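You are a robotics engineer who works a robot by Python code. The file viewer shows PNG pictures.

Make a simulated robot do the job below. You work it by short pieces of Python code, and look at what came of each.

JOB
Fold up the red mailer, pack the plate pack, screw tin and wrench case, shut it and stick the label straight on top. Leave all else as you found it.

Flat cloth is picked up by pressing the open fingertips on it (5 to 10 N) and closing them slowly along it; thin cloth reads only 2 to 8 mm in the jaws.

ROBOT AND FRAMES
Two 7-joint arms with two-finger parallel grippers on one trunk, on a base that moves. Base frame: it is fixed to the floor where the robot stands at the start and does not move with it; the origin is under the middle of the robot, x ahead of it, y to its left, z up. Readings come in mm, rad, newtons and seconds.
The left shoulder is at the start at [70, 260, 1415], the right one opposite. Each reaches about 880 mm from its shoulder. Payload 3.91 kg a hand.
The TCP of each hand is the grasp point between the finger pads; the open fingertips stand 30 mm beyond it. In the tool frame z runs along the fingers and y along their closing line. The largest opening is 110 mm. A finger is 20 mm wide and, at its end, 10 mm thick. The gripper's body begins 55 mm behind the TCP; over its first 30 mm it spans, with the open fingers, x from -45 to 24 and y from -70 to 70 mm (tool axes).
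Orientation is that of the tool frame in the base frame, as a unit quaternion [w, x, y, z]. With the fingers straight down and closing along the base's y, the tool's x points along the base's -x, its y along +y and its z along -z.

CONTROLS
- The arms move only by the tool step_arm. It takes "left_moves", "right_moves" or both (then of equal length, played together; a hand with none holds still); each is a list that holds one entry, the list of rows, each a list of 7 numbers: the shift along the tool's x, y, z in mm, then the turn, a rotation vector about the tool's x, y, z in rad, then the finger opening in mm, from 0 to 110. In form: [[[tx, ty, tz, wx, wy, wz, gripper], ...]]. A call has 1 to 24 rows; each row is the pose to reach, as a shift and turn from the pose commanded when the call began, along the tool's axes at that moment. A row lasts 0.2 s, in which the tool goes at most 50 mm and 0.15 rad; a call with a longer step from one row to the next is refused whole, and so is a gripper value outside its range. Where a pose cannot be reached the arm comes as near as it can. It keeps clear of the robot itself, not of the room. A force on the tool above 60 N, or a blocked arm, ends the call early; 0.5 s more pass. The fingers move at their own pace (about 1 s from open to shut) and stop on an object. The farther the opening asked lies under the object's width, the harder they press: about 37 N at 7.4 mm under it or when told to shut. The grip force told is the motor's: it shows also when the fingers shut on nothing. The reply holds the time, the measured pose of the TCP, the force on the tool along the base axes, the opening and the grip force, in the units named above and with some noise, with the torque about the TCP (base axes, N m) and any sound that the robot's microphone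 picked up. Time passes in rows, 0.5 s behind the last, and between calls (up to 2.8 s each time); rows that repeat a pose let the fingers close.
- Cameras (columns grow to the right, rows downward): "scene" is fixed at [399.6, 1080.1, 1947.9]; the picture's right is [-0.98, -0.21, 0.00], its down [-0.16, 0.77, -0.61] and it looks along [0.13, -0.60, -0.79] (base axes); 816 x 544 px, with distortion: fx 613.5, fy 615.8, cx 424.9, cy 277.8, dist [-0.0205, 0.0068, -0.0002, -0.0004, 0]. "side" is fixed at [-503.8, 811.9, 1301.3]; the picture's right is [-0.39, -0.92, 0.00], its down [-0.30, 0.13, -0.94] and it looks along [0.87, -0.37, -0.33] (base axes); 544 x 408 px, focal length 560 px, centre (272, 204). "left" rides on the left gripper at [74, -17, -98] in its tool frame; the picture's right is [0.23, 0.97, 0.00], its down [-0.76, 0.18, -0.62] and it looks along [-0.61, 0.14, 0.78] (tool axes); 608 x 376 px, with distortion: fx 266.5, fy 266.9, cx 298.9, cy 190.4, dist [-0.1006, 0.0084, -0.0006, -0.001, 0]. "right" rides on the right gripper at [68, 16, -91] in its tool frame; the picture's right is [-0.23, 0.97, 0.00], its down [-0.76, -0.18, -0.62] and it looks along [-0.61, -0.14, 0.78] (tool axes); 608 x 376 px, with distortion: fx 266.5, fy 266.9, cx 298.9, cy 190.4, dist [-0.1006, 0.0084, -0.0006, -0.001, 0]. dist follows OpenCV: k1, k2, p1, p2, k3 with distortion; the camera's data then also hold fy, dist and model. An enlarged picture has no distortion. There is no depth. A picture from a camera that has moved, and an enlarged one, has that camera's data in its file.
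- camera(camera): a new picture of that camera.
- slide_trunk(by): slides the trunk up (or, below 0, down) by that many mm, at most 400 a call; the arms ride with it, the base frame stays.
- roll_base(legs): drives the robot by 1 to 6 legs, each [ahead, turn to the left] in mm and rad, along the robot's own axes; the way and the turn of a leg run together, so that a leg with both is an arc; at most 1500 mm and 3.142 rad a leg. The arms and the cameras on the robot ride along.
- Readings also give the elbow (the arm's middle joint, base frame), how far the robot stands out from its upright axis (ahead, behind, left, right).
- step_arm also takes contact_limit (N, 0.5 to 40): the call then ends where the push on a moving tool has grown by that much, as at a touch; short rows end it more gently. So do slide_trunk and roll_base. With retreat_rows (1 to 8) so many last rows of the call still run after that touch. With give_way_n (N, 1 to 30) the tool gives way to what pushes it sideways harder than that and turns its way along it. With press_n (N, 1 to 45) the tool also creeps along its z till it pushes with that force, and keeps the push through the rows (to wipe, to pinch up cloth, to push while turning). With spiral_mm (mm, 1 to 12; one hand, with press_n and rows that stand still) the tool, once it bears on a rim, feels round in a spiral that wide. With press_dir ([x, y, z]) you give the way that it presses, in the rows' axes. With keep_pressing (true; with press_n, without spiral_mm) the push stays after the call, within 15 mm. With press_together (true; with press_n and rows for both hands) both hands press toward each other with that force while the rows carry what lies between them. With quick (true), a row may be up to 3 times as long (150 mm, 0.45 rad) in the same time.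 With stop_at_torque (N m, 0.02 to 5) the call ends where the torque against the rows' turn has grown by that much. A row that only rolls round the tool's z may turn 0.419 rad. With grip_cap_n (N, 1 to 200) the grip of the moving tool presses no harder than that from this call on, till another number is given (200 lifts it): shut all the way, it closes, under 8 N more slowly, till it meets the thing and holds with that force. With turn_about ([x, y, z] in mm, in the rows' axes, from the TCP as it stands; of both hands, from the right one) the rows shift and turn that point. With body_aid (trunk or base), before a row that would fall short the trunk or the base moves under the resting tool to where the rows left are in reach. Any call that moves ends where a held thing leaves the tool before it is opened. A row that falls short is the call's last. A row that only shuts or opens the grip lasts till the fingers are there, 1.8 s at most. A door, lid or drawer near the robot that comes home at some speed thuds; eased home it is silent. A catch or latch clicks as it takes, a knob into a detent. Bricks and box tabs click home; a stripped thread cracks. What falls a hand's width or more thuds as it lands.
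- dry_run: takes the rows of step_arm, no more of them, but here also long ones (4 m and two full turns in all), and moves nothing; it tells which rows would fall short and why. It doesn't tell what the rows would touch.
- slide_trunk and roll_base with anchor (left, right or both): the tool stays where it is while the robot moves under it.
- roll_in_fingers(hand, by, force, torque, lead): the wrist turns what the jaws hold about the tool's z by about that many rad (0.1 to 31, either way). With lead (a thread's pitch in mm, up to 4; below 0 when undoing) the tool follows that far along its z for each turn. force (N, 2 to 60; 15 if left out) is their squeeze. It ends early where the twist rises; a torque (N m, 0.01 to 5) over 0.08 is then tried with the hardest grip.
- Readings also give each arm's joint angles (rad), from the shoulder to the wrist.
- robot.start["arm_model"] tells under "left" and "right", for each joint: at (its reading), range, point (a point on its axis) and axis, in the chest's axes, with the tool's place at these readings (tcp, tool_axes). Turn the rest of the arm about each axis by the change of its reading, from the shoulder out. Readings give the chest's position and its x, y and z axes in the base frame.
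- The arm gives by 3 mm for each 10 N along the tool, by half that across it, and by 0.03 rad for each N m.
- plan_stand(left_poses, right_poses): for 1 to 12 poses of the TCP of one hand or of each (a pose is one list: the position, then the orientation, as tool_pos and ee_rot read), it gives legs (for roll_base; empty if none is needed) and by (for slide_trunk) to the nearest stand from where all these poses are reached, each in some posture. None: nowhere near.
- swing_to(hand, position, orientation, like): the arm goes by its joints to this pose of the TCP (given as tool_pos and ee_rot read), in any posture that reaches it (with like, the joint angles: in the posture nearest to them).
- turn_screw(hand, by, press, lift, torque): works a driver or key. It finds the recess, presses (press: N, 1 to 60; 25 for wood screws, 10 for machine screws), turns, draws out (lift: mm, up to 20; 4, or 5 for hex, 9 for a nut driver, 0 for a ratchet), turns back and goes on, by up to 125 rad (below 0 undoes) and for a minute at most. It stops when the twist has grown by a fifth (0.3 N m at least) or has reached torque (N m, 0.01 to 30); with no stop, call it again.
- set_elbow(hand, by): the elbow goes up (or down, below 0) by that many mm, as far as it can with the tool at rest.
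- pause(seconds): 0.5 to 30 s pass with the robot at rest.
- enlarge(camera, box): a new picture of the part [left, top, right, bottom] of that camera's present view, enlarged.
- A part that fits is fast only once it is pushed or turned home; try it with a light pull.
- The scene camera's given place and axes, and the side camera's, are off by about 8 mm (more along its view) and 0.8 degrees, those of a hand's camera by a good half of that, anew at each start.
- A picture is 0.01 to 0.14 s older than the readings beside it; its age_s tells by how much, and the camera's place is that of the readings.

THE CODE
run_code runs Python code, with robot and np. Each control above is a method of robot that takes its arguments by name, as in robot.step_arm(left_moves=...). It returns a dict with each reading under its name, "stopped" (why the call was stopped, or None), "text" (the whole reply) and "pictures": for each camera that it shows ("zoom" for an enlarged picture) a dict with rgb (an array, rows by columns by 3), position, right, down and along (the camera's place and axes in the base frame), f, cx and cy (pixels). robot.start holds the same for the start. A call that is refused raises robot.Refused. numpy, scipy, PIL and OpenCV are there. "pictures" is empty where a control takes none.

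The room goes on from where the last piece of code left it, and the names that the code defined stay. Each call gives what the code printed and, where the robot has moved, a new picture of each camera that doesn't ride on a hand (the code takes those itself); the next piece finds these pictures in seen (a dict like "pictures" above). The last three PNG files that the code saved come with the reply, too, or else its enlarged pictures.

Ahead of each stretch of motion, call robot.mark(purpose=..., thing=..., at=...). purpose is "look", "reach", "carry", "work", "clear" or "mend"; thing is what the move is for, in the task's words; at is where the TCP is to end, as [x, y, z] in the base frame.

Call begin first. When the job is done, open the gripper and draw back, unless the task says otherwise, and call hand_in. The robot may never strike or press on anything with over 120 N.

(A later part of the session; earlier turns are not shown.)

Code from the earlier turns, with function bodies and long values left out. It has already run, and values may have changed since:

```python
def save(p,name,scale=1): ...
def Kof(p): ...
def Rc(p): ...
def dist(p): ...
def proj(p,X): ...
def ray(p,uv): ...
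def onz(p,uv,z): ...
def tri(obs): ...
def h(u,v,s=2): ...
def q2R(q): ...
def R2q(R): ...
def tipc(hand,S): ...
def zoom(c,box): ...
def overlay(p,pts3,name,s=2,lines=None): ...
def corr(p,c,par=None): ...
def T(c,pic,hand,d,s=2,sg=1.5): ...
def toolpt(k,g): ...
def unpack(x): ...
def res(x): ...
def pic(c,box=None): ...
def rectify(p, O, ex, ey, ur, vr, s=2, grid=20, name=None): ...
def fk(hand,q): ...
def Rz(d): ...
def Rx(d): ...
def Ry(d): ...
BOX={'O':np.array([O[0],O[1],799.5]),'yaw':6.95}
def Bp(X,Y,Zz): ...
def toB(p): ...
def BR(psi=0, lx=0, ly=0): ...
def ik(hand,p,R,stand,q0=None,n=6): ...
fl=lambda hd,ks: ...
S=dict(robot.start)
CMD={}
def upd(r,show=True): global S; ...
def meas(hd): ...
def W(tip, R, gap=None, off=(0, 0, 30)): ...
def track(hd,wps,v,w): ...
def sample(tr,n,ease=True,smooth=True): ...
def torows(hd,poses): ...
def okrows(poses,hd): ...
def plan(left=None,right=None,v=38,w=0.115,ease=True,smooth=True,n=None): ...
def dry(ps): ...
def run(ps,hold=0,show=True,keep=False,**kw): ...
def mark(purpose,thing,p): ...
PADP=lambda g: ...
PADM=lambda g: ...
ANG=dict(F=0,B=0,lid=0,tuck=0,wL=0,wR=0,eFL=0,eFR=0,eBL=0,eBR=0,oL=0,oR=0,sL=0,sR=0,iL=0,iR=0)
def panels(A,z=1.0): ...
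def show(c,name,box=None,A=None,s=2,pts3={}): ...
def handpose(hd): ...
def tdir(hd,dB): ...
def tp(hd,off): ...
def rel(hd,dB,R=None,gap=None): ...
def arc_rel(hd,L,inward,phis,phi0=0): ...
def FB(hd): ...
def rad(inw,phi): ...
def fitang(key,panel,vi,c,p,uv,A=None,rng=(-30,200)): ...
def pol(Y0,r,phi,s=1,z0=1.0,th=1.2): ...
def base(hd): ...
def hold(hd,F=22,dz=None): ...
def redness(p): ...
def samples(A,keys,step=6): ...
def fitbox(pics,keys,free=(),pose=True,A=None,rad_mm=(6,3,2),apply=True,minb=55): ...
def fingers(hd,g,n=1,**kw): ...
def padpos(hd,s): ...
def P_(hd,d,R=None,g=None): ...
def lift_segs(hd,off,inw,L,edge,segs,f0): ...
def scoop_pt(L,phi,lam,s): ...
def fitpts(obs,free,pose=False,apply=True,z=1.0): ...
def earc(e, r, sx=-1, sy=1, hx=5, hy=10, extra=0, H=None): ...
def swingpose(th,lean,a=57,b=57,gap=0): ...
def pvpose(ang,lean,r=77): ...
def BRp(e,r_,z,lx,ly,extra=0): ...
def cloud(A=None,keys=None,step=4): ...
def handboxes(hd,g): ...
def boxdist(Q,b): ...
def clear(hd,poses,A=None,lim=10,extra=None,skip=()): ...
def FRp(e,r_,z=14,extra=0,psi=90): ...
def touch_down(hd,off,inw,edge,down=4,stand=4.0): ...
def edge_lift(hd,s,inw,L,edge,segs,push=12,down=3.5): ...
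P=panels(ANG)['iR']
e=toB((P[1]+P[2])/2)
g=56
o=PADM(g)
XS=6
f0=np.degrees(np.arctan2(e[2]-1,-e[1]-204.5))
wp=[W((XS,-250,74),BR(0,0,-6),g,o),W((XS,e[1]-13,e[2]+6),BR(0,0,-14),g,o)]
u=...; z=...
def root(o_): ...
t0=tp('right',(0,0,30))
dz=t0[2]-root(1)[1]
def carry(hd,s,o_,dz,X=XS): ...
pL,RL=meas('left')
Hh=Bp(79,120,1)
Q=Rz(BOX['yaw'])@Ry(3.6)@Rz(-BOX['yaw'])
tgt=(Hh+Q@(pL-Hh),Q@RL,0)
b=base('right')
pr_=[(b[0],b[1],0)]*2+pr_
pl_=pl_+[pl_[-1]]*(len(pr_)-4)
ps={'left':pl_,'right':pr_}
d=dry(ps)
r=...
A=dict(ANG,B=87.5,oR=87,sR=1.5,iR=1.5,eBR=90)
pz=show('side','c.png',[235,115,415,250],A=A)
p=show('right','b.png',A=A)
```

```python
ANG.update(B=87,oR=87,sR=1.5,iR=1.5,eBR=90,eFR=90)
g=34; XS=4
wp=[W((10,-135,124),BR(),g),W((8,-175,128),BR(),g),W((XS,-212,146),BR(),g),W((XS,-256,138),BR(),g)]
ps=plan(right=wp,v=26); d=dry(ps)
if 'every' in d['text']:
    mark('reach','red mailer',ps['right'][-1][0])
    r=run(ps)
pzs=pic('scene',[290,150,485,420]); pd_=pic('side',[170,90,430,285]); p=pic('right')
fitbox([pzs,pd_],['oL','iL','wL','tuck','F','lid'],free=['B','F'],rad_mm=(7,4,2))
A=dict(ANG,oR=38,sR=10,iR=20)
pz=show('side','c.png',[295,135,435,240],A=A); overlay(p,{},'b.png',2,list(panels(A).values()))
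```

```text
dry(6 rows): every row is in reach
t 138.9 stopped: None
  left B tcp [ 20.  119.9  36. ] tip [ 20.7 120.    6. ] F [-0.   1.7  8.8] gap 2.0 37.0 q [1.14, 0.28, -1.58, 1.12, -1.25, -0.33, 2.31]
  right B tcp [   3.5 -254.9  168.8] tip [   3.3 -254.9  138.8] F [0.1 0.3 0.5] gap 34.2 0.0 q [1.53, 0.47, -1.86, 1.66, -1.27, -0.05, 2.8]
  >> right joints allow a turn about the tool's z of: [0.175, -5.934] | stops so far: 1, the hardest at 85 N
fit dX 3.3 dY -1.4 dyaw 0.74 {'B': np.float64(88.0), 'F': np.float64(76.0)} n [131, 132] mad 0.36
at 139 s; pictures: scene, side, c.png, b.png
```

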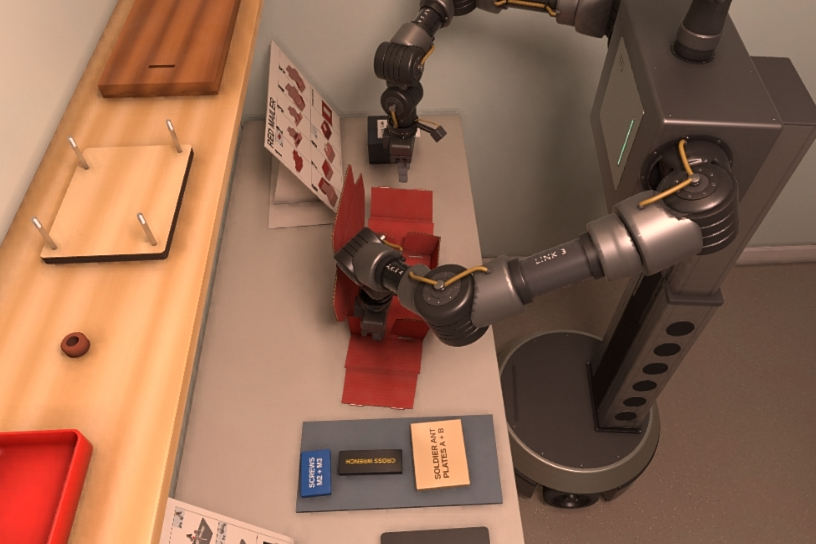

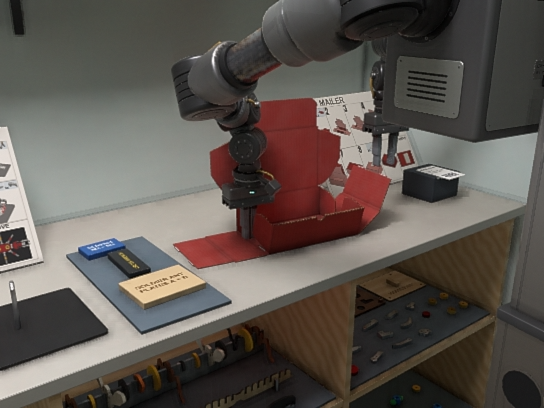

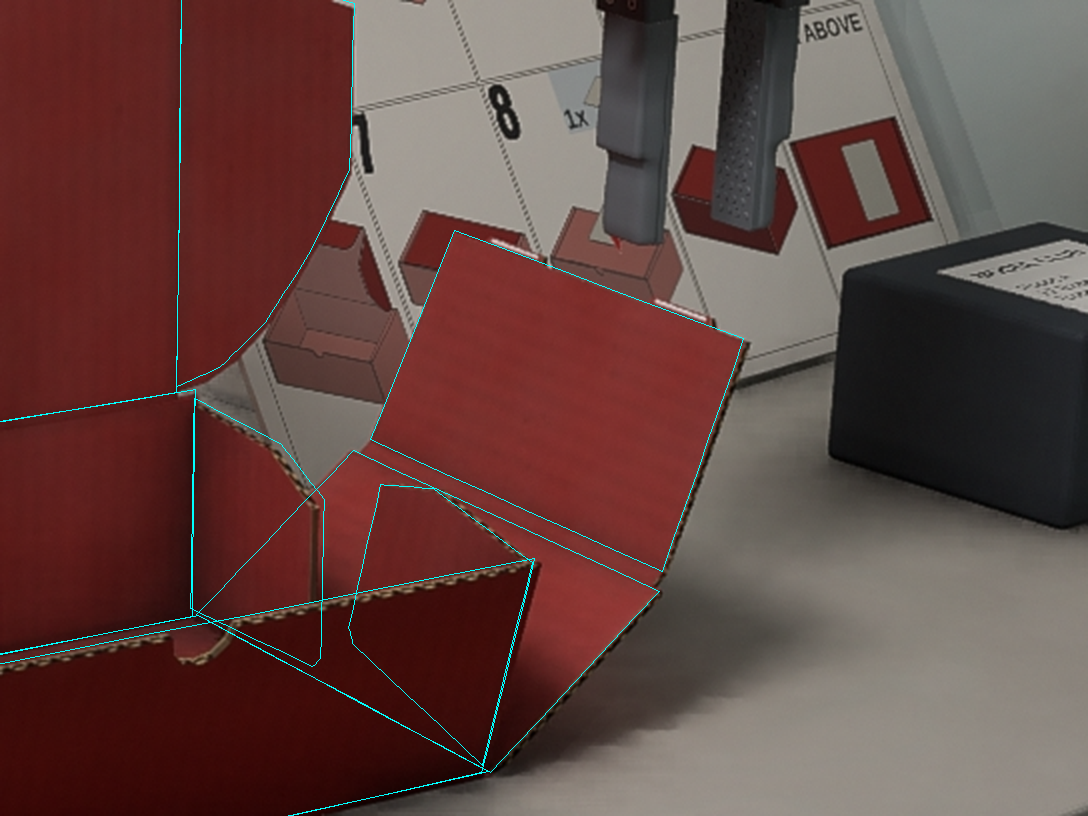

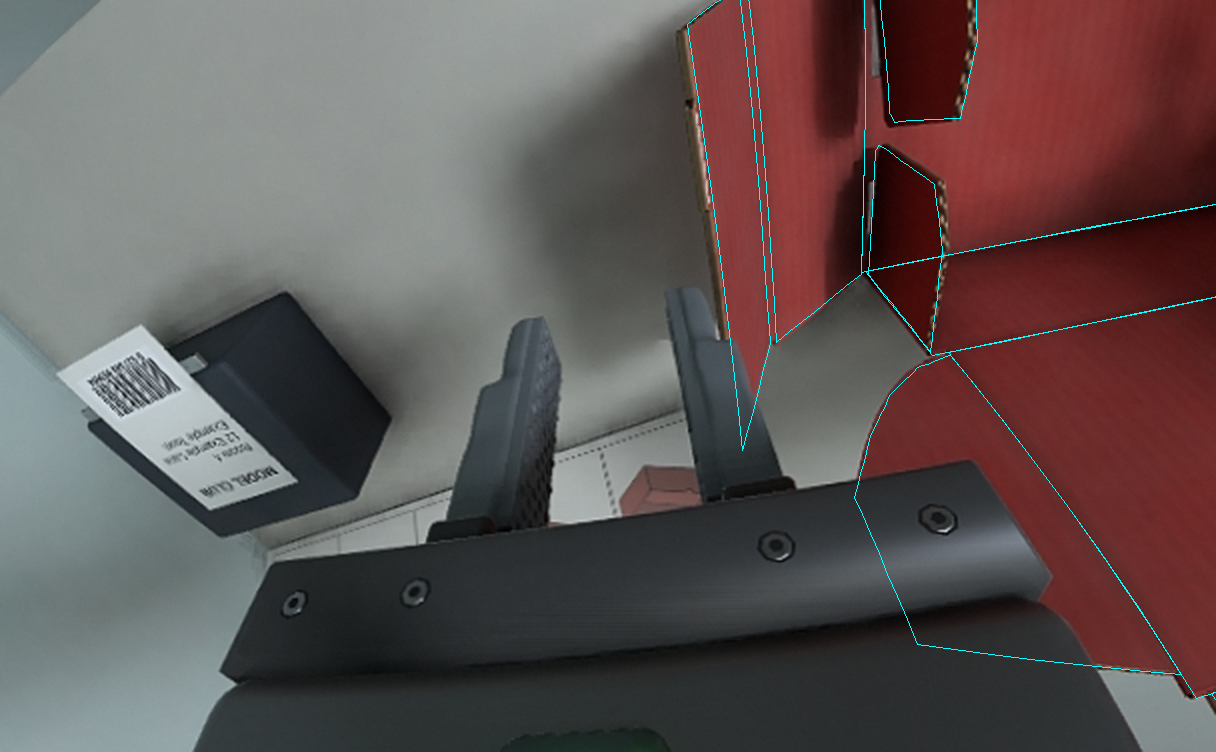

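```python
def Pw(s,u,z,g=34,X=4,R=None): return W((X,s*u,z),BR() if R is None else R,g,(0,-s*(g/2+10),30))
wp=[Pw(-1,*q) for q in((226,120),(218,108),(195,112),(170,118),(140,121),(110,120),(88,110),(78,96),(77,84))]
ps=plan(right=wp,v=17); d=dry(ps)
if 'every' in d['text']:
    mark('work','red mailer',ps['right'][-1][0])
    r=run(ps,keep=True); print(tp('right',(0,27,30)))
A=dict(ANG,oR=90,sR=40,iR=50)
pz=show('side','c.png',[265,155,385,245],A=A); p=show('right','b.png',A=A); show('left','a.png',[0,0,300,190])
```

```text
dry(12 rows): every row is in reach
t 141.7 stopped: None
  left B tcp [ 18.4 121.4  36.1] tip [ 19.1 121.3   6.1] F [1.5 0.8 6.8] gap 2.0 37.2 q [1.15, 0.28, -1.58, 1.11, -1.26, -0.32, 2.3]
  right B tcp [   5.6 -103.2  118.4] tip [   5.6 -103.3   88.4] F [-2.8  0.2  7.6] gap 34.2 0.3 q [1.43, 0.07, -1.88, 1.29, -1.23, -0.05, 2.84]
  >> right joints allow a turn about the tool's z of: [0.175, -6.109] | stops so far: 1, the hardest at 85 N
[  5.6 -76.3  88.3]
at 142 s; pictures: scene, side, c.png, b.png, a.png
```

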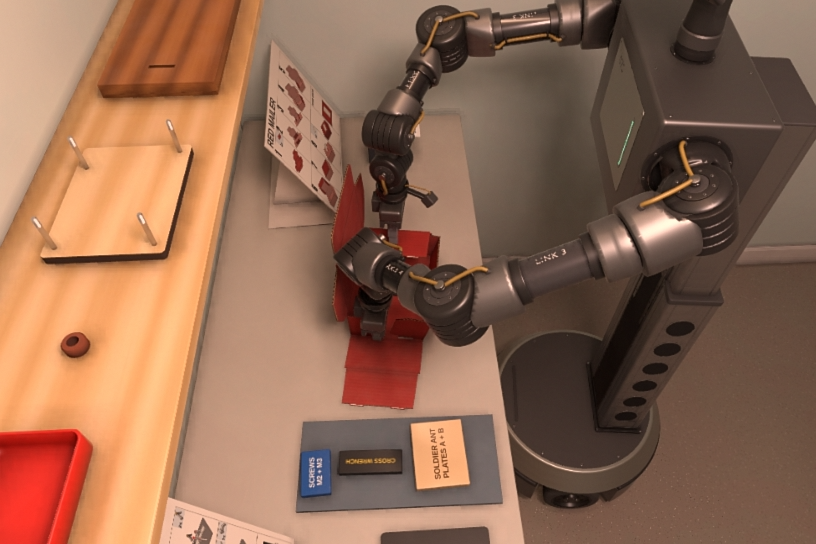

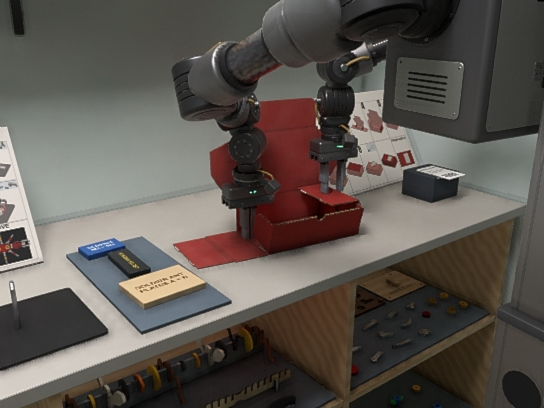

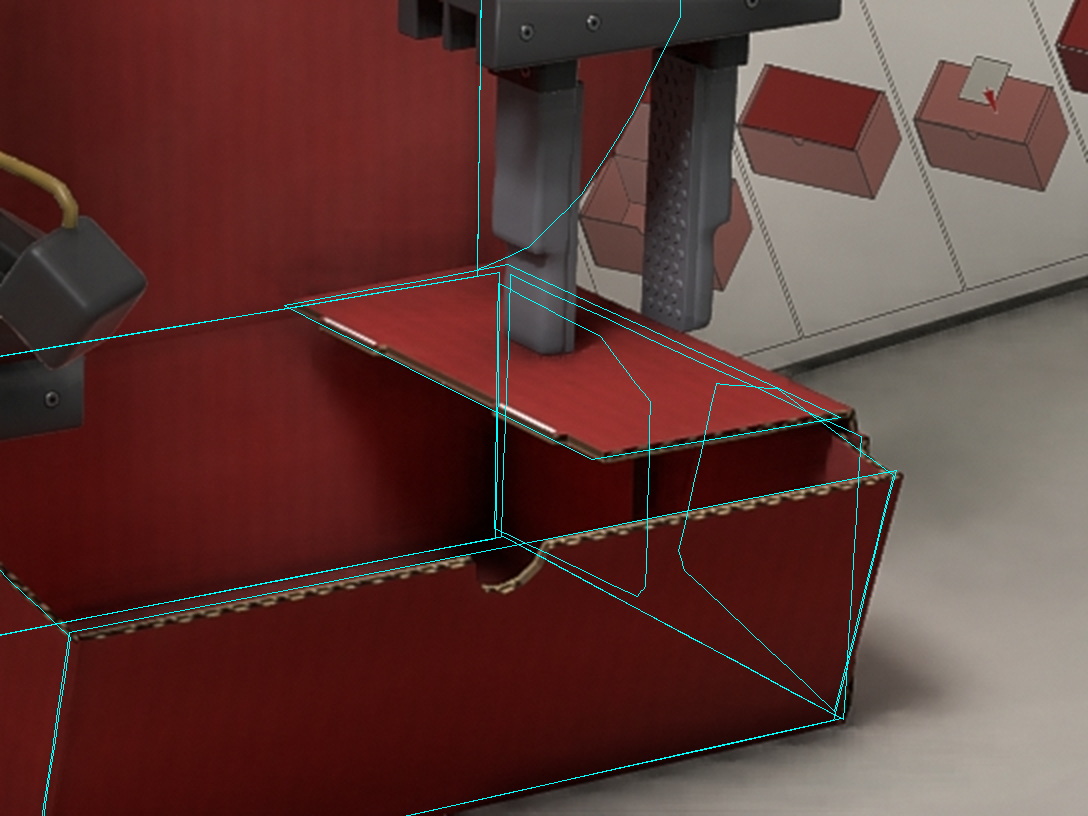

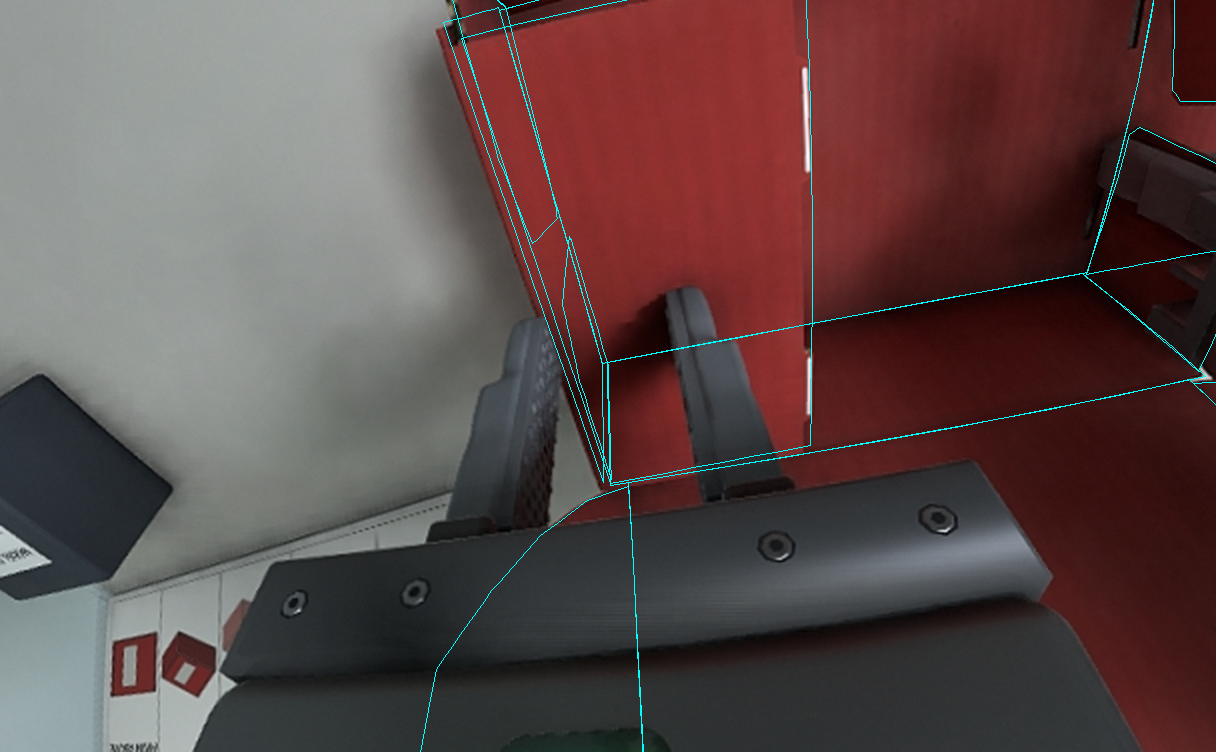

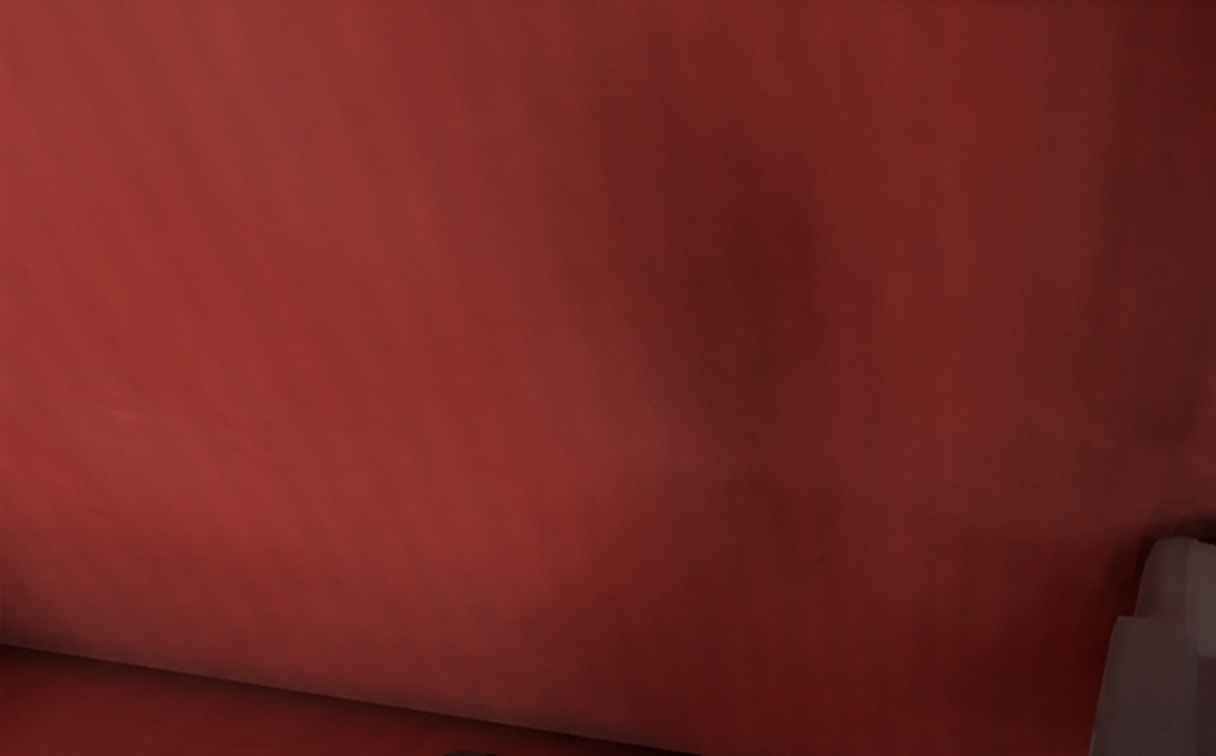

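```python
g=44
ps=plan(right=[Pw(-1,76.5,83,g),Pw(-1,76.5,72,g),Pw(-1,76.5,50,g)],v=7)
mark('work','red mailer',ps['right'][-1][0])
r=run(ps,keep=True); print(tp('right',(0,22,30)),tp('right',(0,-22,30)))
A=dict(ANG,oR=88,sR=60,iR=70)
pz=show('side','c.png',[285,165,375,232]); p=show('right','b.png',[150,0,450,200])
```

```text
t 143.4 stopped: stopped in row 6 (right hand): the force on the tool passed its limit at 62 N (the readings are from after the stop); the commanded pose is now the measured one
  left B tcp [ 22.1 120.7  35.7] tip [ 22.9 120.8   5.7] F [-1.1 -0.4  4.5] gap 2.0 37.2 q [1.15, 0.28, -1.57, 1.11, -1.25, -0.32, 2.3]
  right B tcp [   9.1 -104.3  107.7] tip [   9.  -102.6   77.7] F [-1.5 -1.3  9.7] gap 43.7 0.1 q [1.4, 0.1, -1.85, 1.29, -1.19, -0.06, 2.8]
  >> right joints allow a turn about the tool's z of: [0.349, -6.109] | stops so far: 2, the hardest at 85 N | stopped in row 6 (right hand): the force on the tool passed its limit at 62 N (the readings are from after the stop); the commanded pose is now the measured one
[  8.8 -80.7  78.9] [   9.1 -124.6   76.6]
at 143 s; hardest force stop 62 N; pictures: scene, side, c.png, b.png
```

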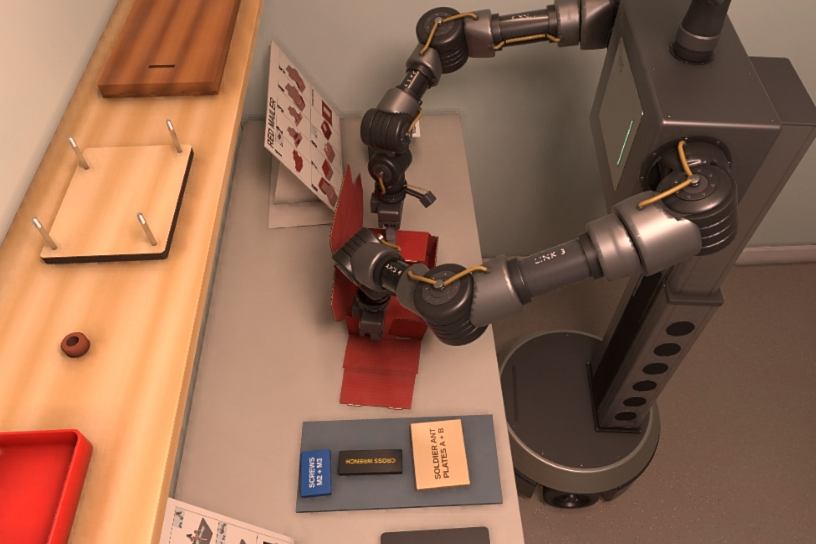

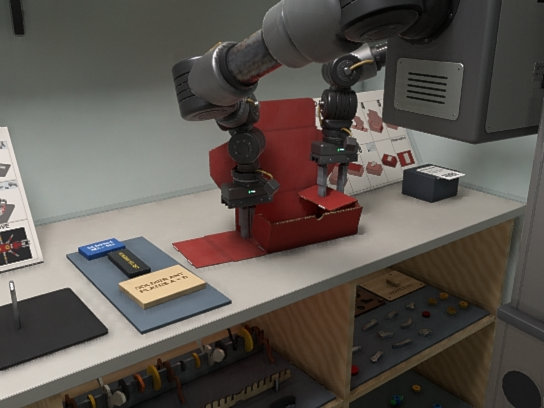

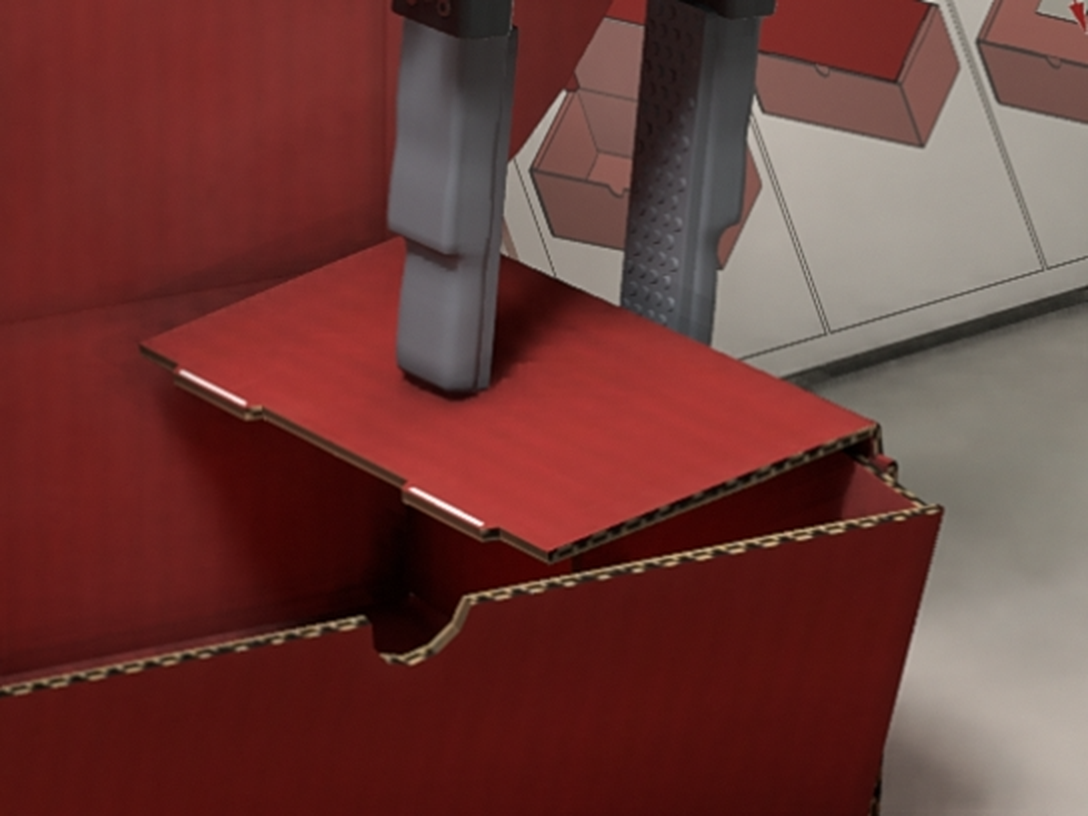

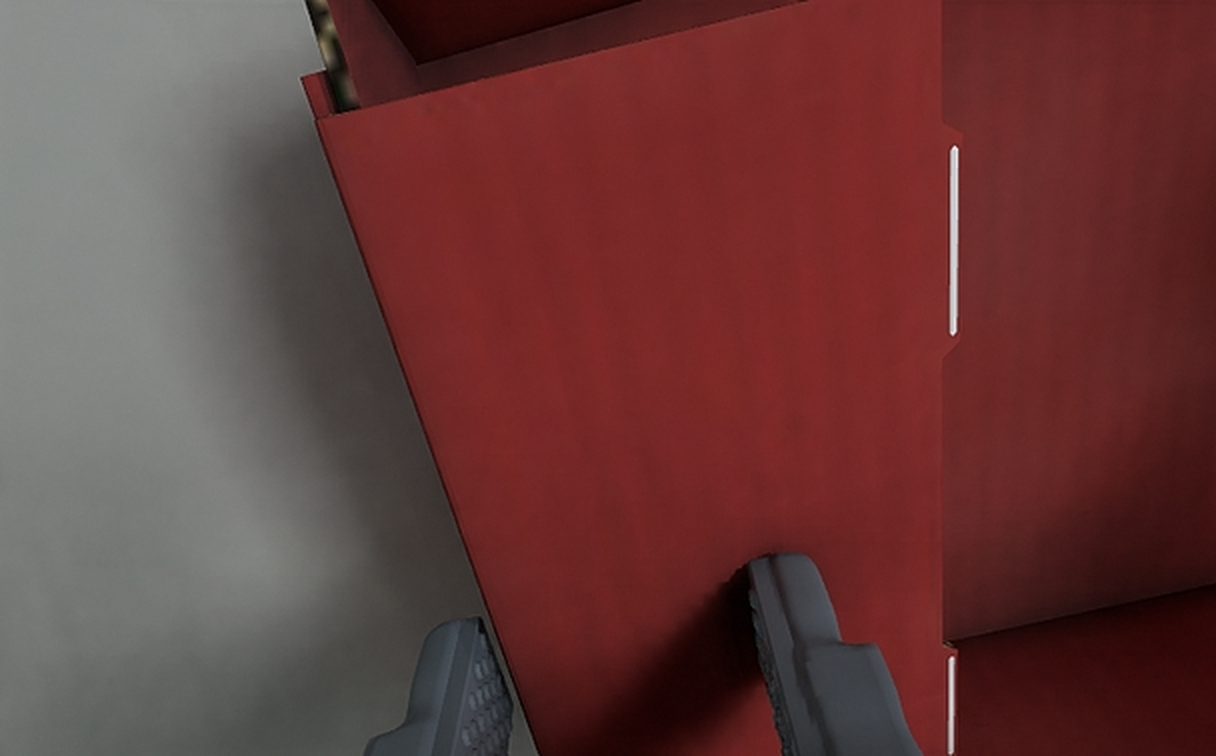

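```python
CMD.clear()
import inspect
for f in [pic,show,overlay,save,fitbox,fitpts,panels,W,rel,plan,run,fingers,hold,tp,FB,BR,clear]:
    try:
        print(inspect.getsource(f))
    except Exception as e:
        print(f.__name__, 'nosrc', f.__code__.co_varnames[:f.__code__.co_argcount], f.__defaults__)
print(BOX, ANG)
```

```text
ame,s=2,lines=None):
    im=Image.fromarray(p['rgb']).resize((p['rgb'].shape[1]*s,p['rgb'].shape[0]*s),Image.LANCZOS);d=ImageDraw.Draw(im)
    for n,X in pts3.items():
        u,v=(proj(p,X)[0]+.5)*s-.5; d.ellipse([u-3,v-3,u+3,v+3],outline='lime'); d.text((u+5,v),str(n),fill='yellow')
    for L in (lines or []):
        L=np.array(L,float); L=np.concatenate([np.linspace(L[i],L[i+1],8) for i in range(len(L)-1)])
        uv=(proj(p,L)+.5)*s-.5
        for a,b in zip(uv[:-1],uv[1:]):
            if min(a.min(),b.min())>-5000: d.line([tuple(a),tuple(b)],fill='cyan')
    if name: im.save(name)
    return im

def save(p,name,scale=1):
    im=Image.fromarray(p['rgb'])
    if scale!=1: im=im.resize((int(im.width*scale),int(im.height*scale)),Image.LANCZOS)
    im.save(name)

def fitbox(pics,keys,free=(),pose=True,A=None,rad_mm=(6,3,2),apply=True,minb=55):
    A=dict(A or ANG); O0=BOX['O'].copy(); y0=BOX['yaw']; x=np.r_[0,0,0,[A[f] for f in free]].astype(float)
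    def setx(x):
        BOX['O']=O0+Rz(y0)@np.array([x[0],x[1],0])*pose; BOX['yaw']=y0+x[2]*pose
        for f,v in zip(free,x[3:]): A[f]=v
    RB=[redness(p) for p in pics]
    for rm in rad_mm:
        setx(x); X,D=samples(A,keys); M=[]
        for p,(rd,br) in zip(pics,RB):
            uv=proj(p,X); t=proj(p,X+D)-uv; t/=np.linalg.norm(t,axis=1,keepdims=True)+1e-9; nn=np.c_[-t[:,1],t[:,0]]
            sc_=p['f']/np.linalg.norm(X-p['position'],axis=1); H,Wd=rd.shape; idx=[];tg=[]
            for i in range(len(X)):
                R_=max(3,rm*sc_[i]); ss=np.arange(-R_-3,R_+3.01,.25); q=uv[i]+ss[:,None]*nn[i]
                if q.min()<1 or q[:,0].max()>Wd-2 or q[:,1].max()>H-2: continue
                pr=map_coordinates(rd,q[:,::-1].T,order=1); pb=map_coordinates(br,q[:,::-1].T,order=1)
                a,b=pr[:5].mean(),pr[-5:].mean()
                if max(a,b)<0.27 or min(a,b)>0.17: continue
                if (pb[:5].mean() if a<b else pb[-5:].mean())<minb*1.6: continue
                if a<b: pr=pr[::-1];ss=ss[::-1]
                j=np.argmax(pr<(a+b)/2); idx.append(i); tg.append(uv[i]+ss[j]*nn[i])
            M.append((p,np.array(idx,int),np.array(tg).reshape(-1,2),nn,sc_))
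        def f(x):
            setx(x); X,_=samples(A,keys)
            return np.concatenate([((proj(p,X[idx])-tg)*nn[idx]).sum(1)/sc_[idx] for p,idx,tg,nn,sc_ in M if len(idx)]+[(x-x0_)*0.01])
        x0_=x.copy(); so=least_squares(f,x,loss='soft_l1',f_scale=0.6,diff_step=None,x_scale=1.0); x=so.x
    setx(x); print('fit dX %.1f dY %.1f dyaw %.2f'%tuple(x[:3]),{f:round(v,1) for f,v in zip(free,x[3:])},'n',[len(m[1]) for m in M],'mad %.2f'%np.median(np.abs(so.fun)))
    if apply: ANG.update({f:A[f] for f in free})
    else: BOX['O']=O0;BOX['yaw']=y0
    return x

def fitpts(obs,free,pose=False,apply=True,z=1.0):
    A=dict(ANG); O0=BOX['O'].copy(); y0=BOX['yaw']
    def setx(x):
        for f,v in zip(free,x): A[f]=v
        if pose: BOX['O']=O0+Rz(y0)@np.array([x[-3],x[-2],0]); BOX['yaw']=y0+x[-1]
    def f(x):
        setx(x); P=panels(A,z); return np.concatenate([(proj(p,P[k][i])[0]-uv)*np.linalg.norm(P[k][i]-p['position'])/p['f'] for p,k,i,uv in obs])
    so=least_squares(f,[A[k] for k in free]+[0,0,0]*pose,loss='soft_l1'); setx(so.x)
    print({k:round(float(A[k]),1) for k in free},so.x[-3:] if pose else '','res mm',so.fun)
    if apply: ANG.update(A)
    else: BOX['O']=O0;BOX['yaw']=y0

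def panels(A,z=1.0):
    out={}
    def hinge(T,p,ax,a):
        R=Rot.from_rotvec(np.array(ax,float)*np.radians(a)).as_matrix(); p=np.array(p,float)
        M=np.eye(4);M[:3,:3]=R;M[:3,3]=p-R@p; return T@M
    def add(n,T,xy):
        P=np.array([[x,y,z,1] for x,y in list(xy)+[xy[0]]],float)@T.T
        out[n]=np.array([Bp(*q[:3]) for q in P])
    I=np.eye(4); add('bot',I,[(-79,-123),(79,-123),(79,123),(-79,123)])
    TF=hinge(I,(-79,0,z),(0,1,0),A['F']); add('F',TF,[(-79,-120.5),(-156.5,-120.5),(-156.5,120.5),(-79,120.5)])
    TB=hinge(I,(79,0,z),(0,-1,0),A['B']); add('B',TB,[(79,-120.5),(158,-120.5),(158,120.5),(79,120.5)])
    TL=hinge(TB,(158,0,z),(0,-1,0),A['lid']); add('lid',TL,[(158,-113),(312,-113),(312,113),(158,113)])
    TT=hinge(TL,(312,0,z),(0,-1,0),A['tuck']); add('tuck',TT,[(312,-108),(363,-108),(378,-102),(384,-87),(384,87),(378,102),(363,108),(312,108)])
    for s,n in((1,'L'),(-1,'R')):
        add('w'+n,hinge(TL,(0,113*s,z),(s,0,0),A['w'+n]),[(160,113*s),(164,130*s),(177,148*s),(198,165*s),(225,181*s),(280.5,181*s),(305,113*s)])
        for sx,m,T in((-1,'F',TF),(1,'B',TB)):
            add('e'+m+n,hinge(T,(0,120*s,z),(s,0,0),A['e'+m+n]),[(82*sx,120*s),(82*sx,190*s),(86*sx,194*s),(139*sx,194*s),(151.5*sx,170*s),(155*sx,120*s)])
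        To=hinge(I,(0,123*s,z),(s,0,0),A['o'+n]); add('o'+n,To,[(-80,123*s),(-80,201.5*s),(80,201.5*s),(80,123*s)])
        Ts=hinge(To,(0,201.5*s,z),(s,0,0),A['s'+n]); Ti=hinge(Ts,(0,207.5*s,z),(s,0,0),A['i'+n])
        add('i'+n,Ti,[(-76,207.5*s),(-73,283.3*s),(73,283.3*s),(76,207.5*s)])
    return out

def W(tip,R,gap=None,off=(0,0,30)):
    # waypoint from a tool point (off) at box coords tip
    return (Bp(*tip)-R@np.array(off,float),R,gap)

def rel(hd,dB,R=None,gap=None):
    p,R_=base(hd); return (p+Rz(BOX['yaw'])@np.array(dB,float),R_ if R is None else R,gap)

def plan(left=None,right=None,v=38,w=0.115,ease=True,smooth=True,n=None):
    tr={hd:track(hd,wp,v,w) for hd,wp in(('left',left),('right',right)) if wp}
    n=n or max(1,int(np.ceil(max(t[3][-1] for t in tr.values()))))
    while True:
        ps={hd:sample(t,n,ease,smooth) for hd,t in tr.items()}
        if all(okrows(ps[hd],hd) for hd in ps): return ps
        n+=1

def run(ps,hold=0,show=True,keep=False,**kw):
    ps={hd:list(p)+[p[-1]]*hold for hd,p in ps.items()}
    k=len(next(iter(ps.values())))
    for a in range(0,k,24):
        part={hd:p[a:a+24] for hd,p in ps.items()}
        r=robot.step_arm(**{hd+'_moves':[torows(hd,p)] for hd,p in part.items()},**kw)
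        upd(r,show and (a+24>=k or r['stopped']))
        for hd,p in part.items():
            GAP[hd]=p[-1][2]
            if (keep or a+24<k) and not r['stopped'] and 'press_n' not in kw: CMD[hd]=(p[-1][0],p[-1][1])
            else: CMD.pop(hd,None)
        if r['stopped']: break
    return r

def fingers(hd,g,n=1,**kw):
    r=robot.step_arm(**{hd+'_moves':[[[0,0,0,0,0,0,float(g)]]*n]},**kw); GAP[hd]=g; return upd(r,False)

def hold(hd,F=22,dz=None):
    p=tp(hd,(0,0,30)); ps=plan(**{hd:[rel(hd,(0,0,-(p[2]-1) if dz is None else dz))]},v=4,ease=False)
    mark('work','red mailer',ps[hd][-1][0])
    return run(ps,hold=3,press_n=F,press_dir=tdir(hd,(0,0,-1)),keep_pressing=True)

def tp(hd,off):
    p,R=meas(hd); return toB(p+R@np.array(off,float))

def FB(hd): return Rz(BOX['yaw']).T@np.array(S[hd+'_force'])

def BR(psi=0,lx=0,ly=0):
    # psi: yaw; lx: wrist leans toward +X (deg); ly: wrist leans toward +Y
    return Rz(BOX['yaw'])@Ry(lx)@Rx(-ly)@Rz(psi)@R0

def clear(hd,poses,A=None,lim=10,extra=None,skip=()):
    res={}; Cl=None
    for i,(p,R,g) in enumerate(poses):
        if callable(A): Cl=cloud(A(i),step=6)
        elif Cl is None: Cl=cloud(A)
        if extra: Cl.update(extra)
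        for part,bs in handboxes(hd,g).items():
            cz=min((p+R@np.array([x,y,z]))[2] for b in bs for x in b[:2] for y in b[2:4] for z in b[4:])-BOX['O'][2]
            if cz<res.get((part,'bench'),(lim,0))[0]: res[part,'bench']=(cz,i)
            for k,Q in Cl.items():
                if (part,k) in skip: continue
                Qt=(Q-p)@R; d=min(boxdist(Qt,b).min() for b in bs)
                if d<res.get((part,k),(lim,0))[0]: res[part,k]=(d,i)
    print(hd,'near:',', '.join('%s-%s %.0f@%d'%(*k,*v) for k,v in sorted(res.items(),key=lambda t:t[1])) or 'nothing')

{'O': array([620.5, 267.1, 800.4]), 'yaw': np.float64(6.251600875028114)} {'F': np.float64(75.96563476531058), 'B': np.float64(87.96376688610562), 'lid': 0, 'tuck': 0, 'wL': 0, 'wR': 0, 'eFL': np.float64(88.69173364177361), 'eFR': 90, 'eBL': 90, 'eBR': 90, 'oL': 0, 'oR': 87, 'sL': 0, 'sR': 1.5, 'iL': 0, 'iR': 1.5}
at 143 s; pictures: none, as the robot has not moved
```

```python
pr=pic('right'); pl=pic('left'); ps_=pic('side',[235,125,385,265])
save(pr,'a.png',2); save(pl,'b.png',2); save(ps_,'c.png',1)
print(ps_['rgb'].shape)
```

```text
(408, 544, 3)
at 143 s; pictures: a.png, b.png, c.png
```

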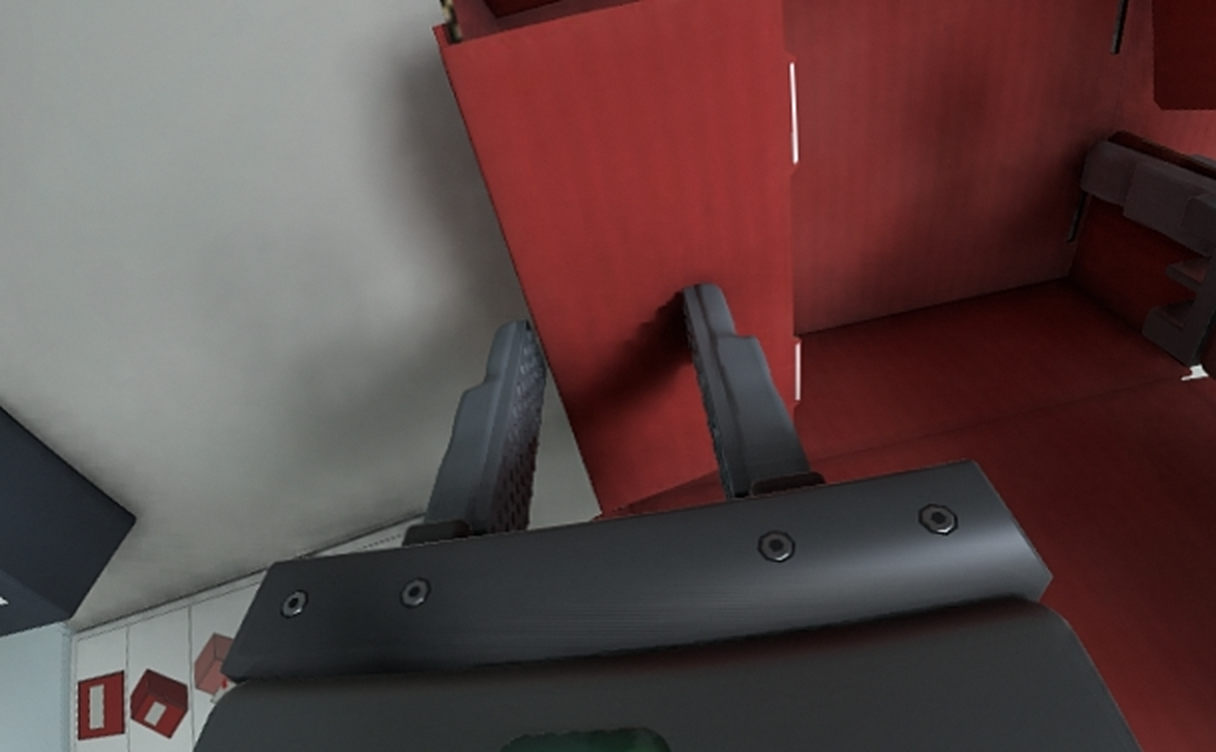

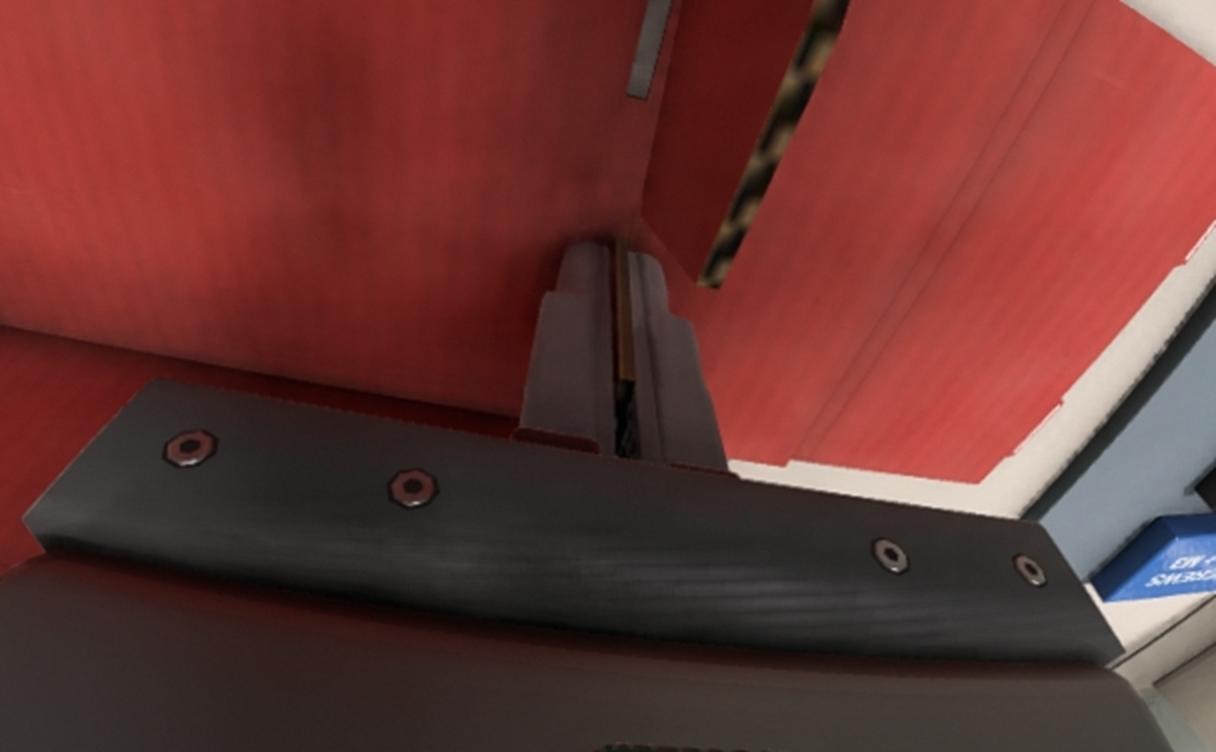

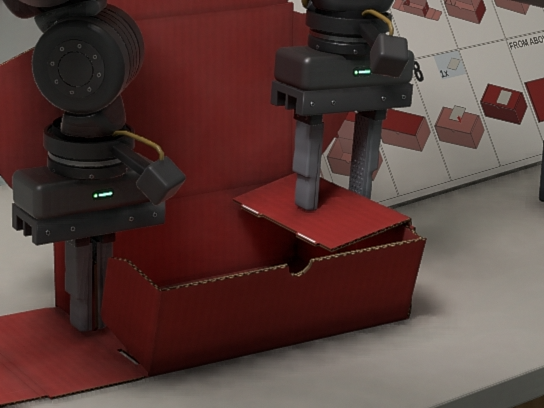

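```python
p1=pic('side',[295,160,365,212]); save(p1,'a.png',2)
p2=pic('right',[170,0,330,100]); save(p2,'b.png',2)
u,v=proj(pic('scene'),Bp(0,-100,60))[0]; print(u,v)
p3=pic('scene',[int(u-54),int(v-36),int(u+54),int(v+36)]); save(p3,'c.png',1.5)
```

```text
396.9367813643375 244.3342790697206
at 143 s; pictures: a.png, b.png, c.png
```

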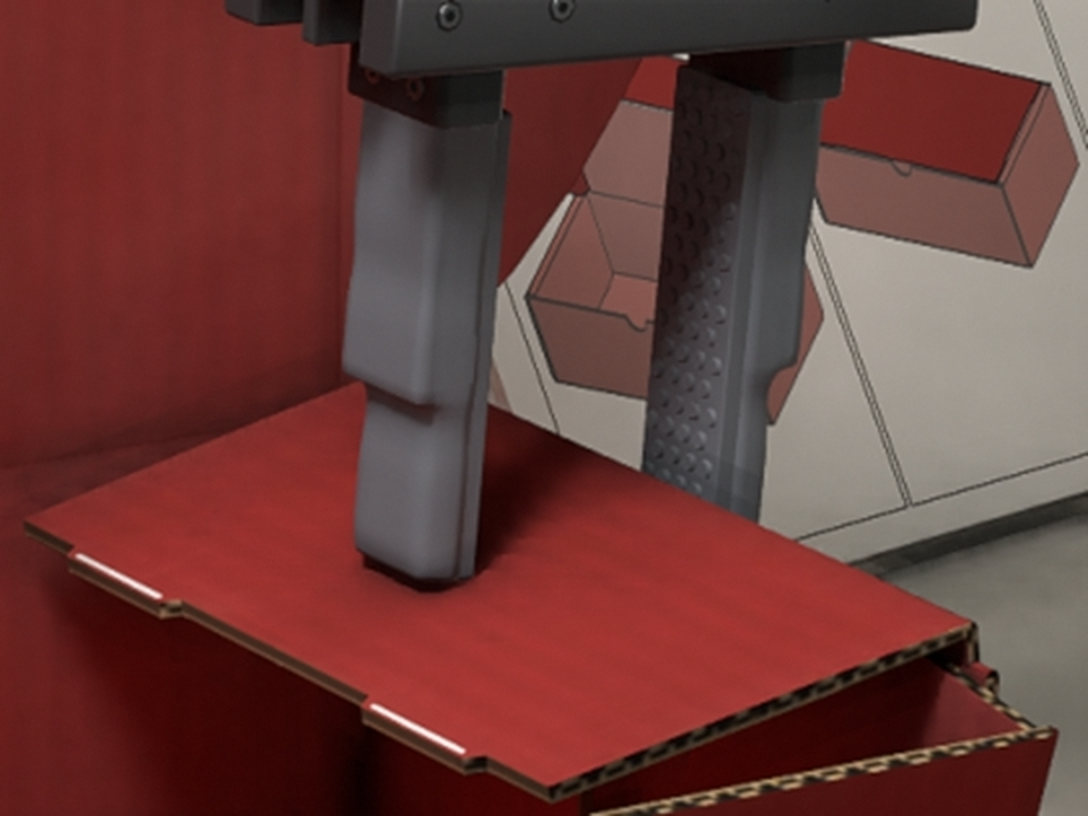

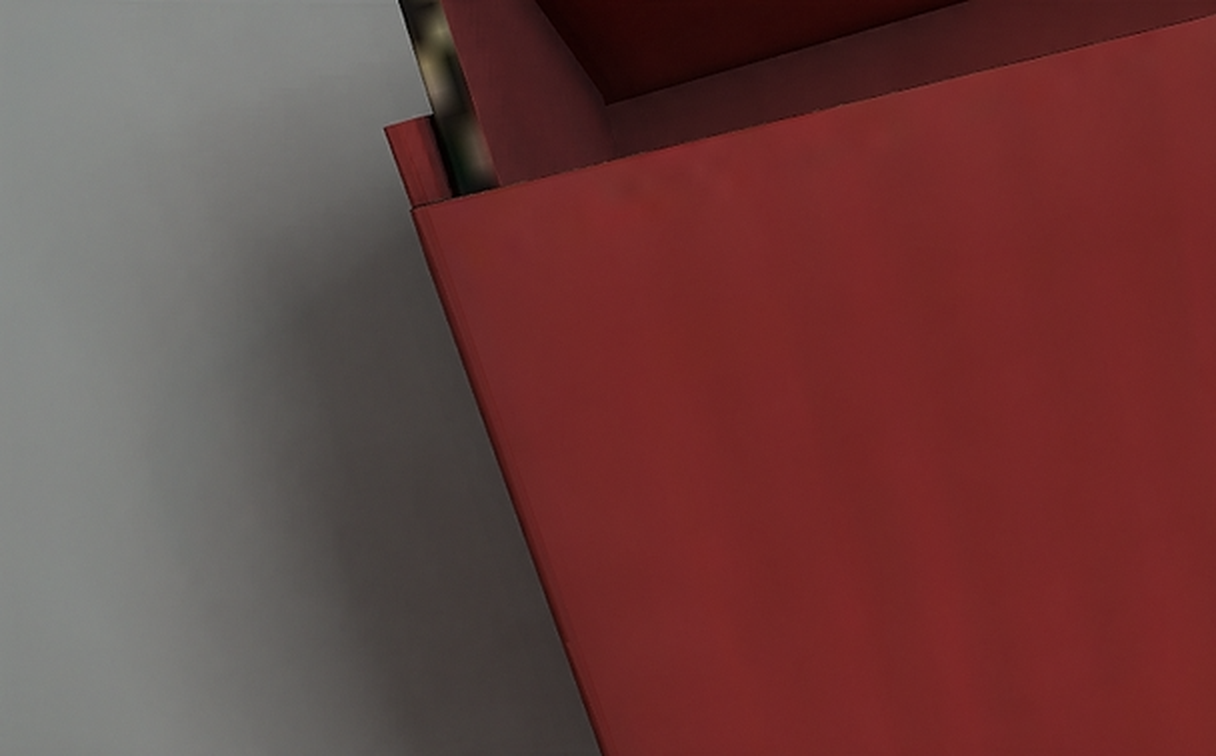

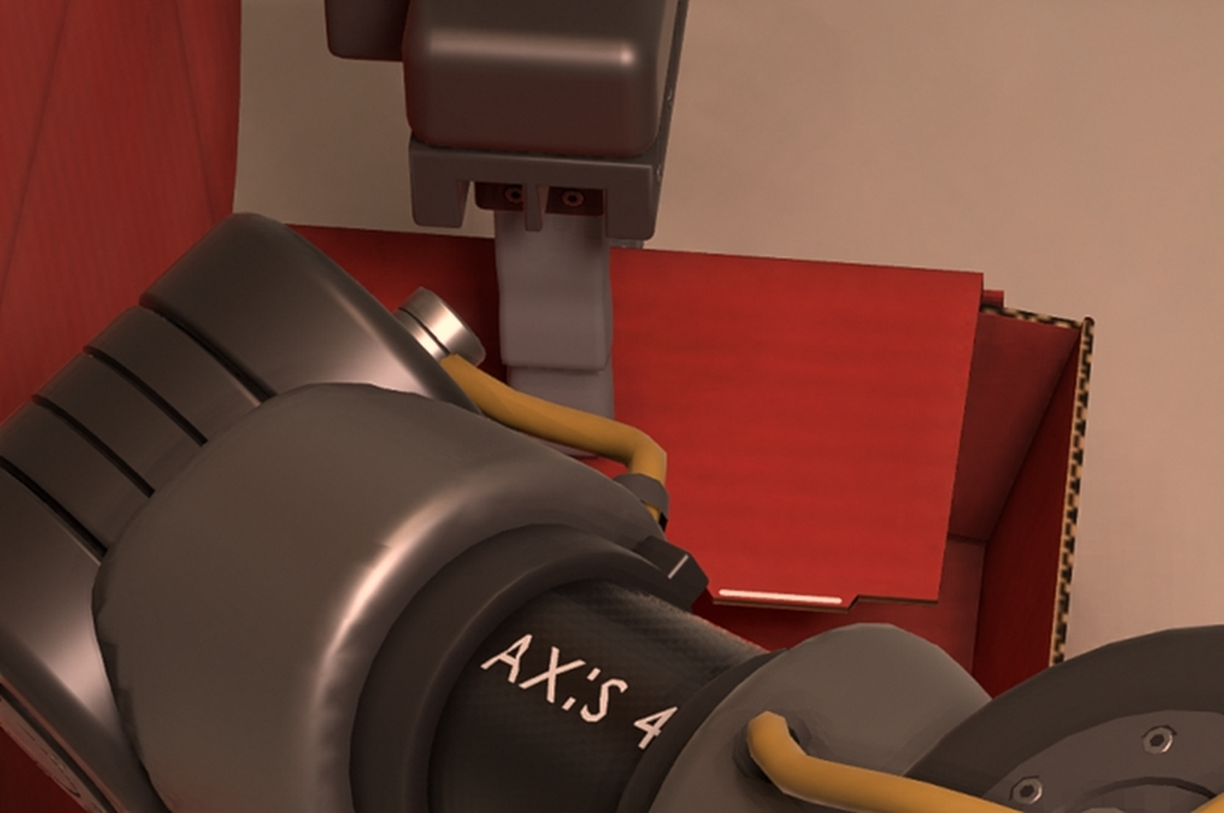

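```python
ANG.update(oR=90,sR=10,iR=92)
P_=[pic('side',[165,85,425,285]),pic('scene',[290,150,485,420]),pic('left'),pic('right'),pic('side',[235,125,385,265])]
fitbox(P_,['F','oL','iL','iR','oR','lid','wR','wL','tuck'],free=('F','B'),rad_mm=(6,3,2),apply=True)
print(BOX)
overlay(P_[4],{},'a.png',2,lines=list(panels(ANG).values()))
overlay(P_[3],{},'b.png',2,lines=list(panels(ANG).values()))
overlay(P_[2],{},'c.png',2,lines=list(panels(ANG).values()))
```

```text
fit dX 3.2 dY 0.3 dyaw -0.28 {'F': np.float64(77.7), 'B': np.float64(87.9)} n [164, 169, 40, 15, 58] mad 0.56
{'O': array([623.7, 267.7, 800.4]), 'yaw': np.float64(5.9746988553968645)}
at 143 s; pictures: a.png, b.png, c.png
```

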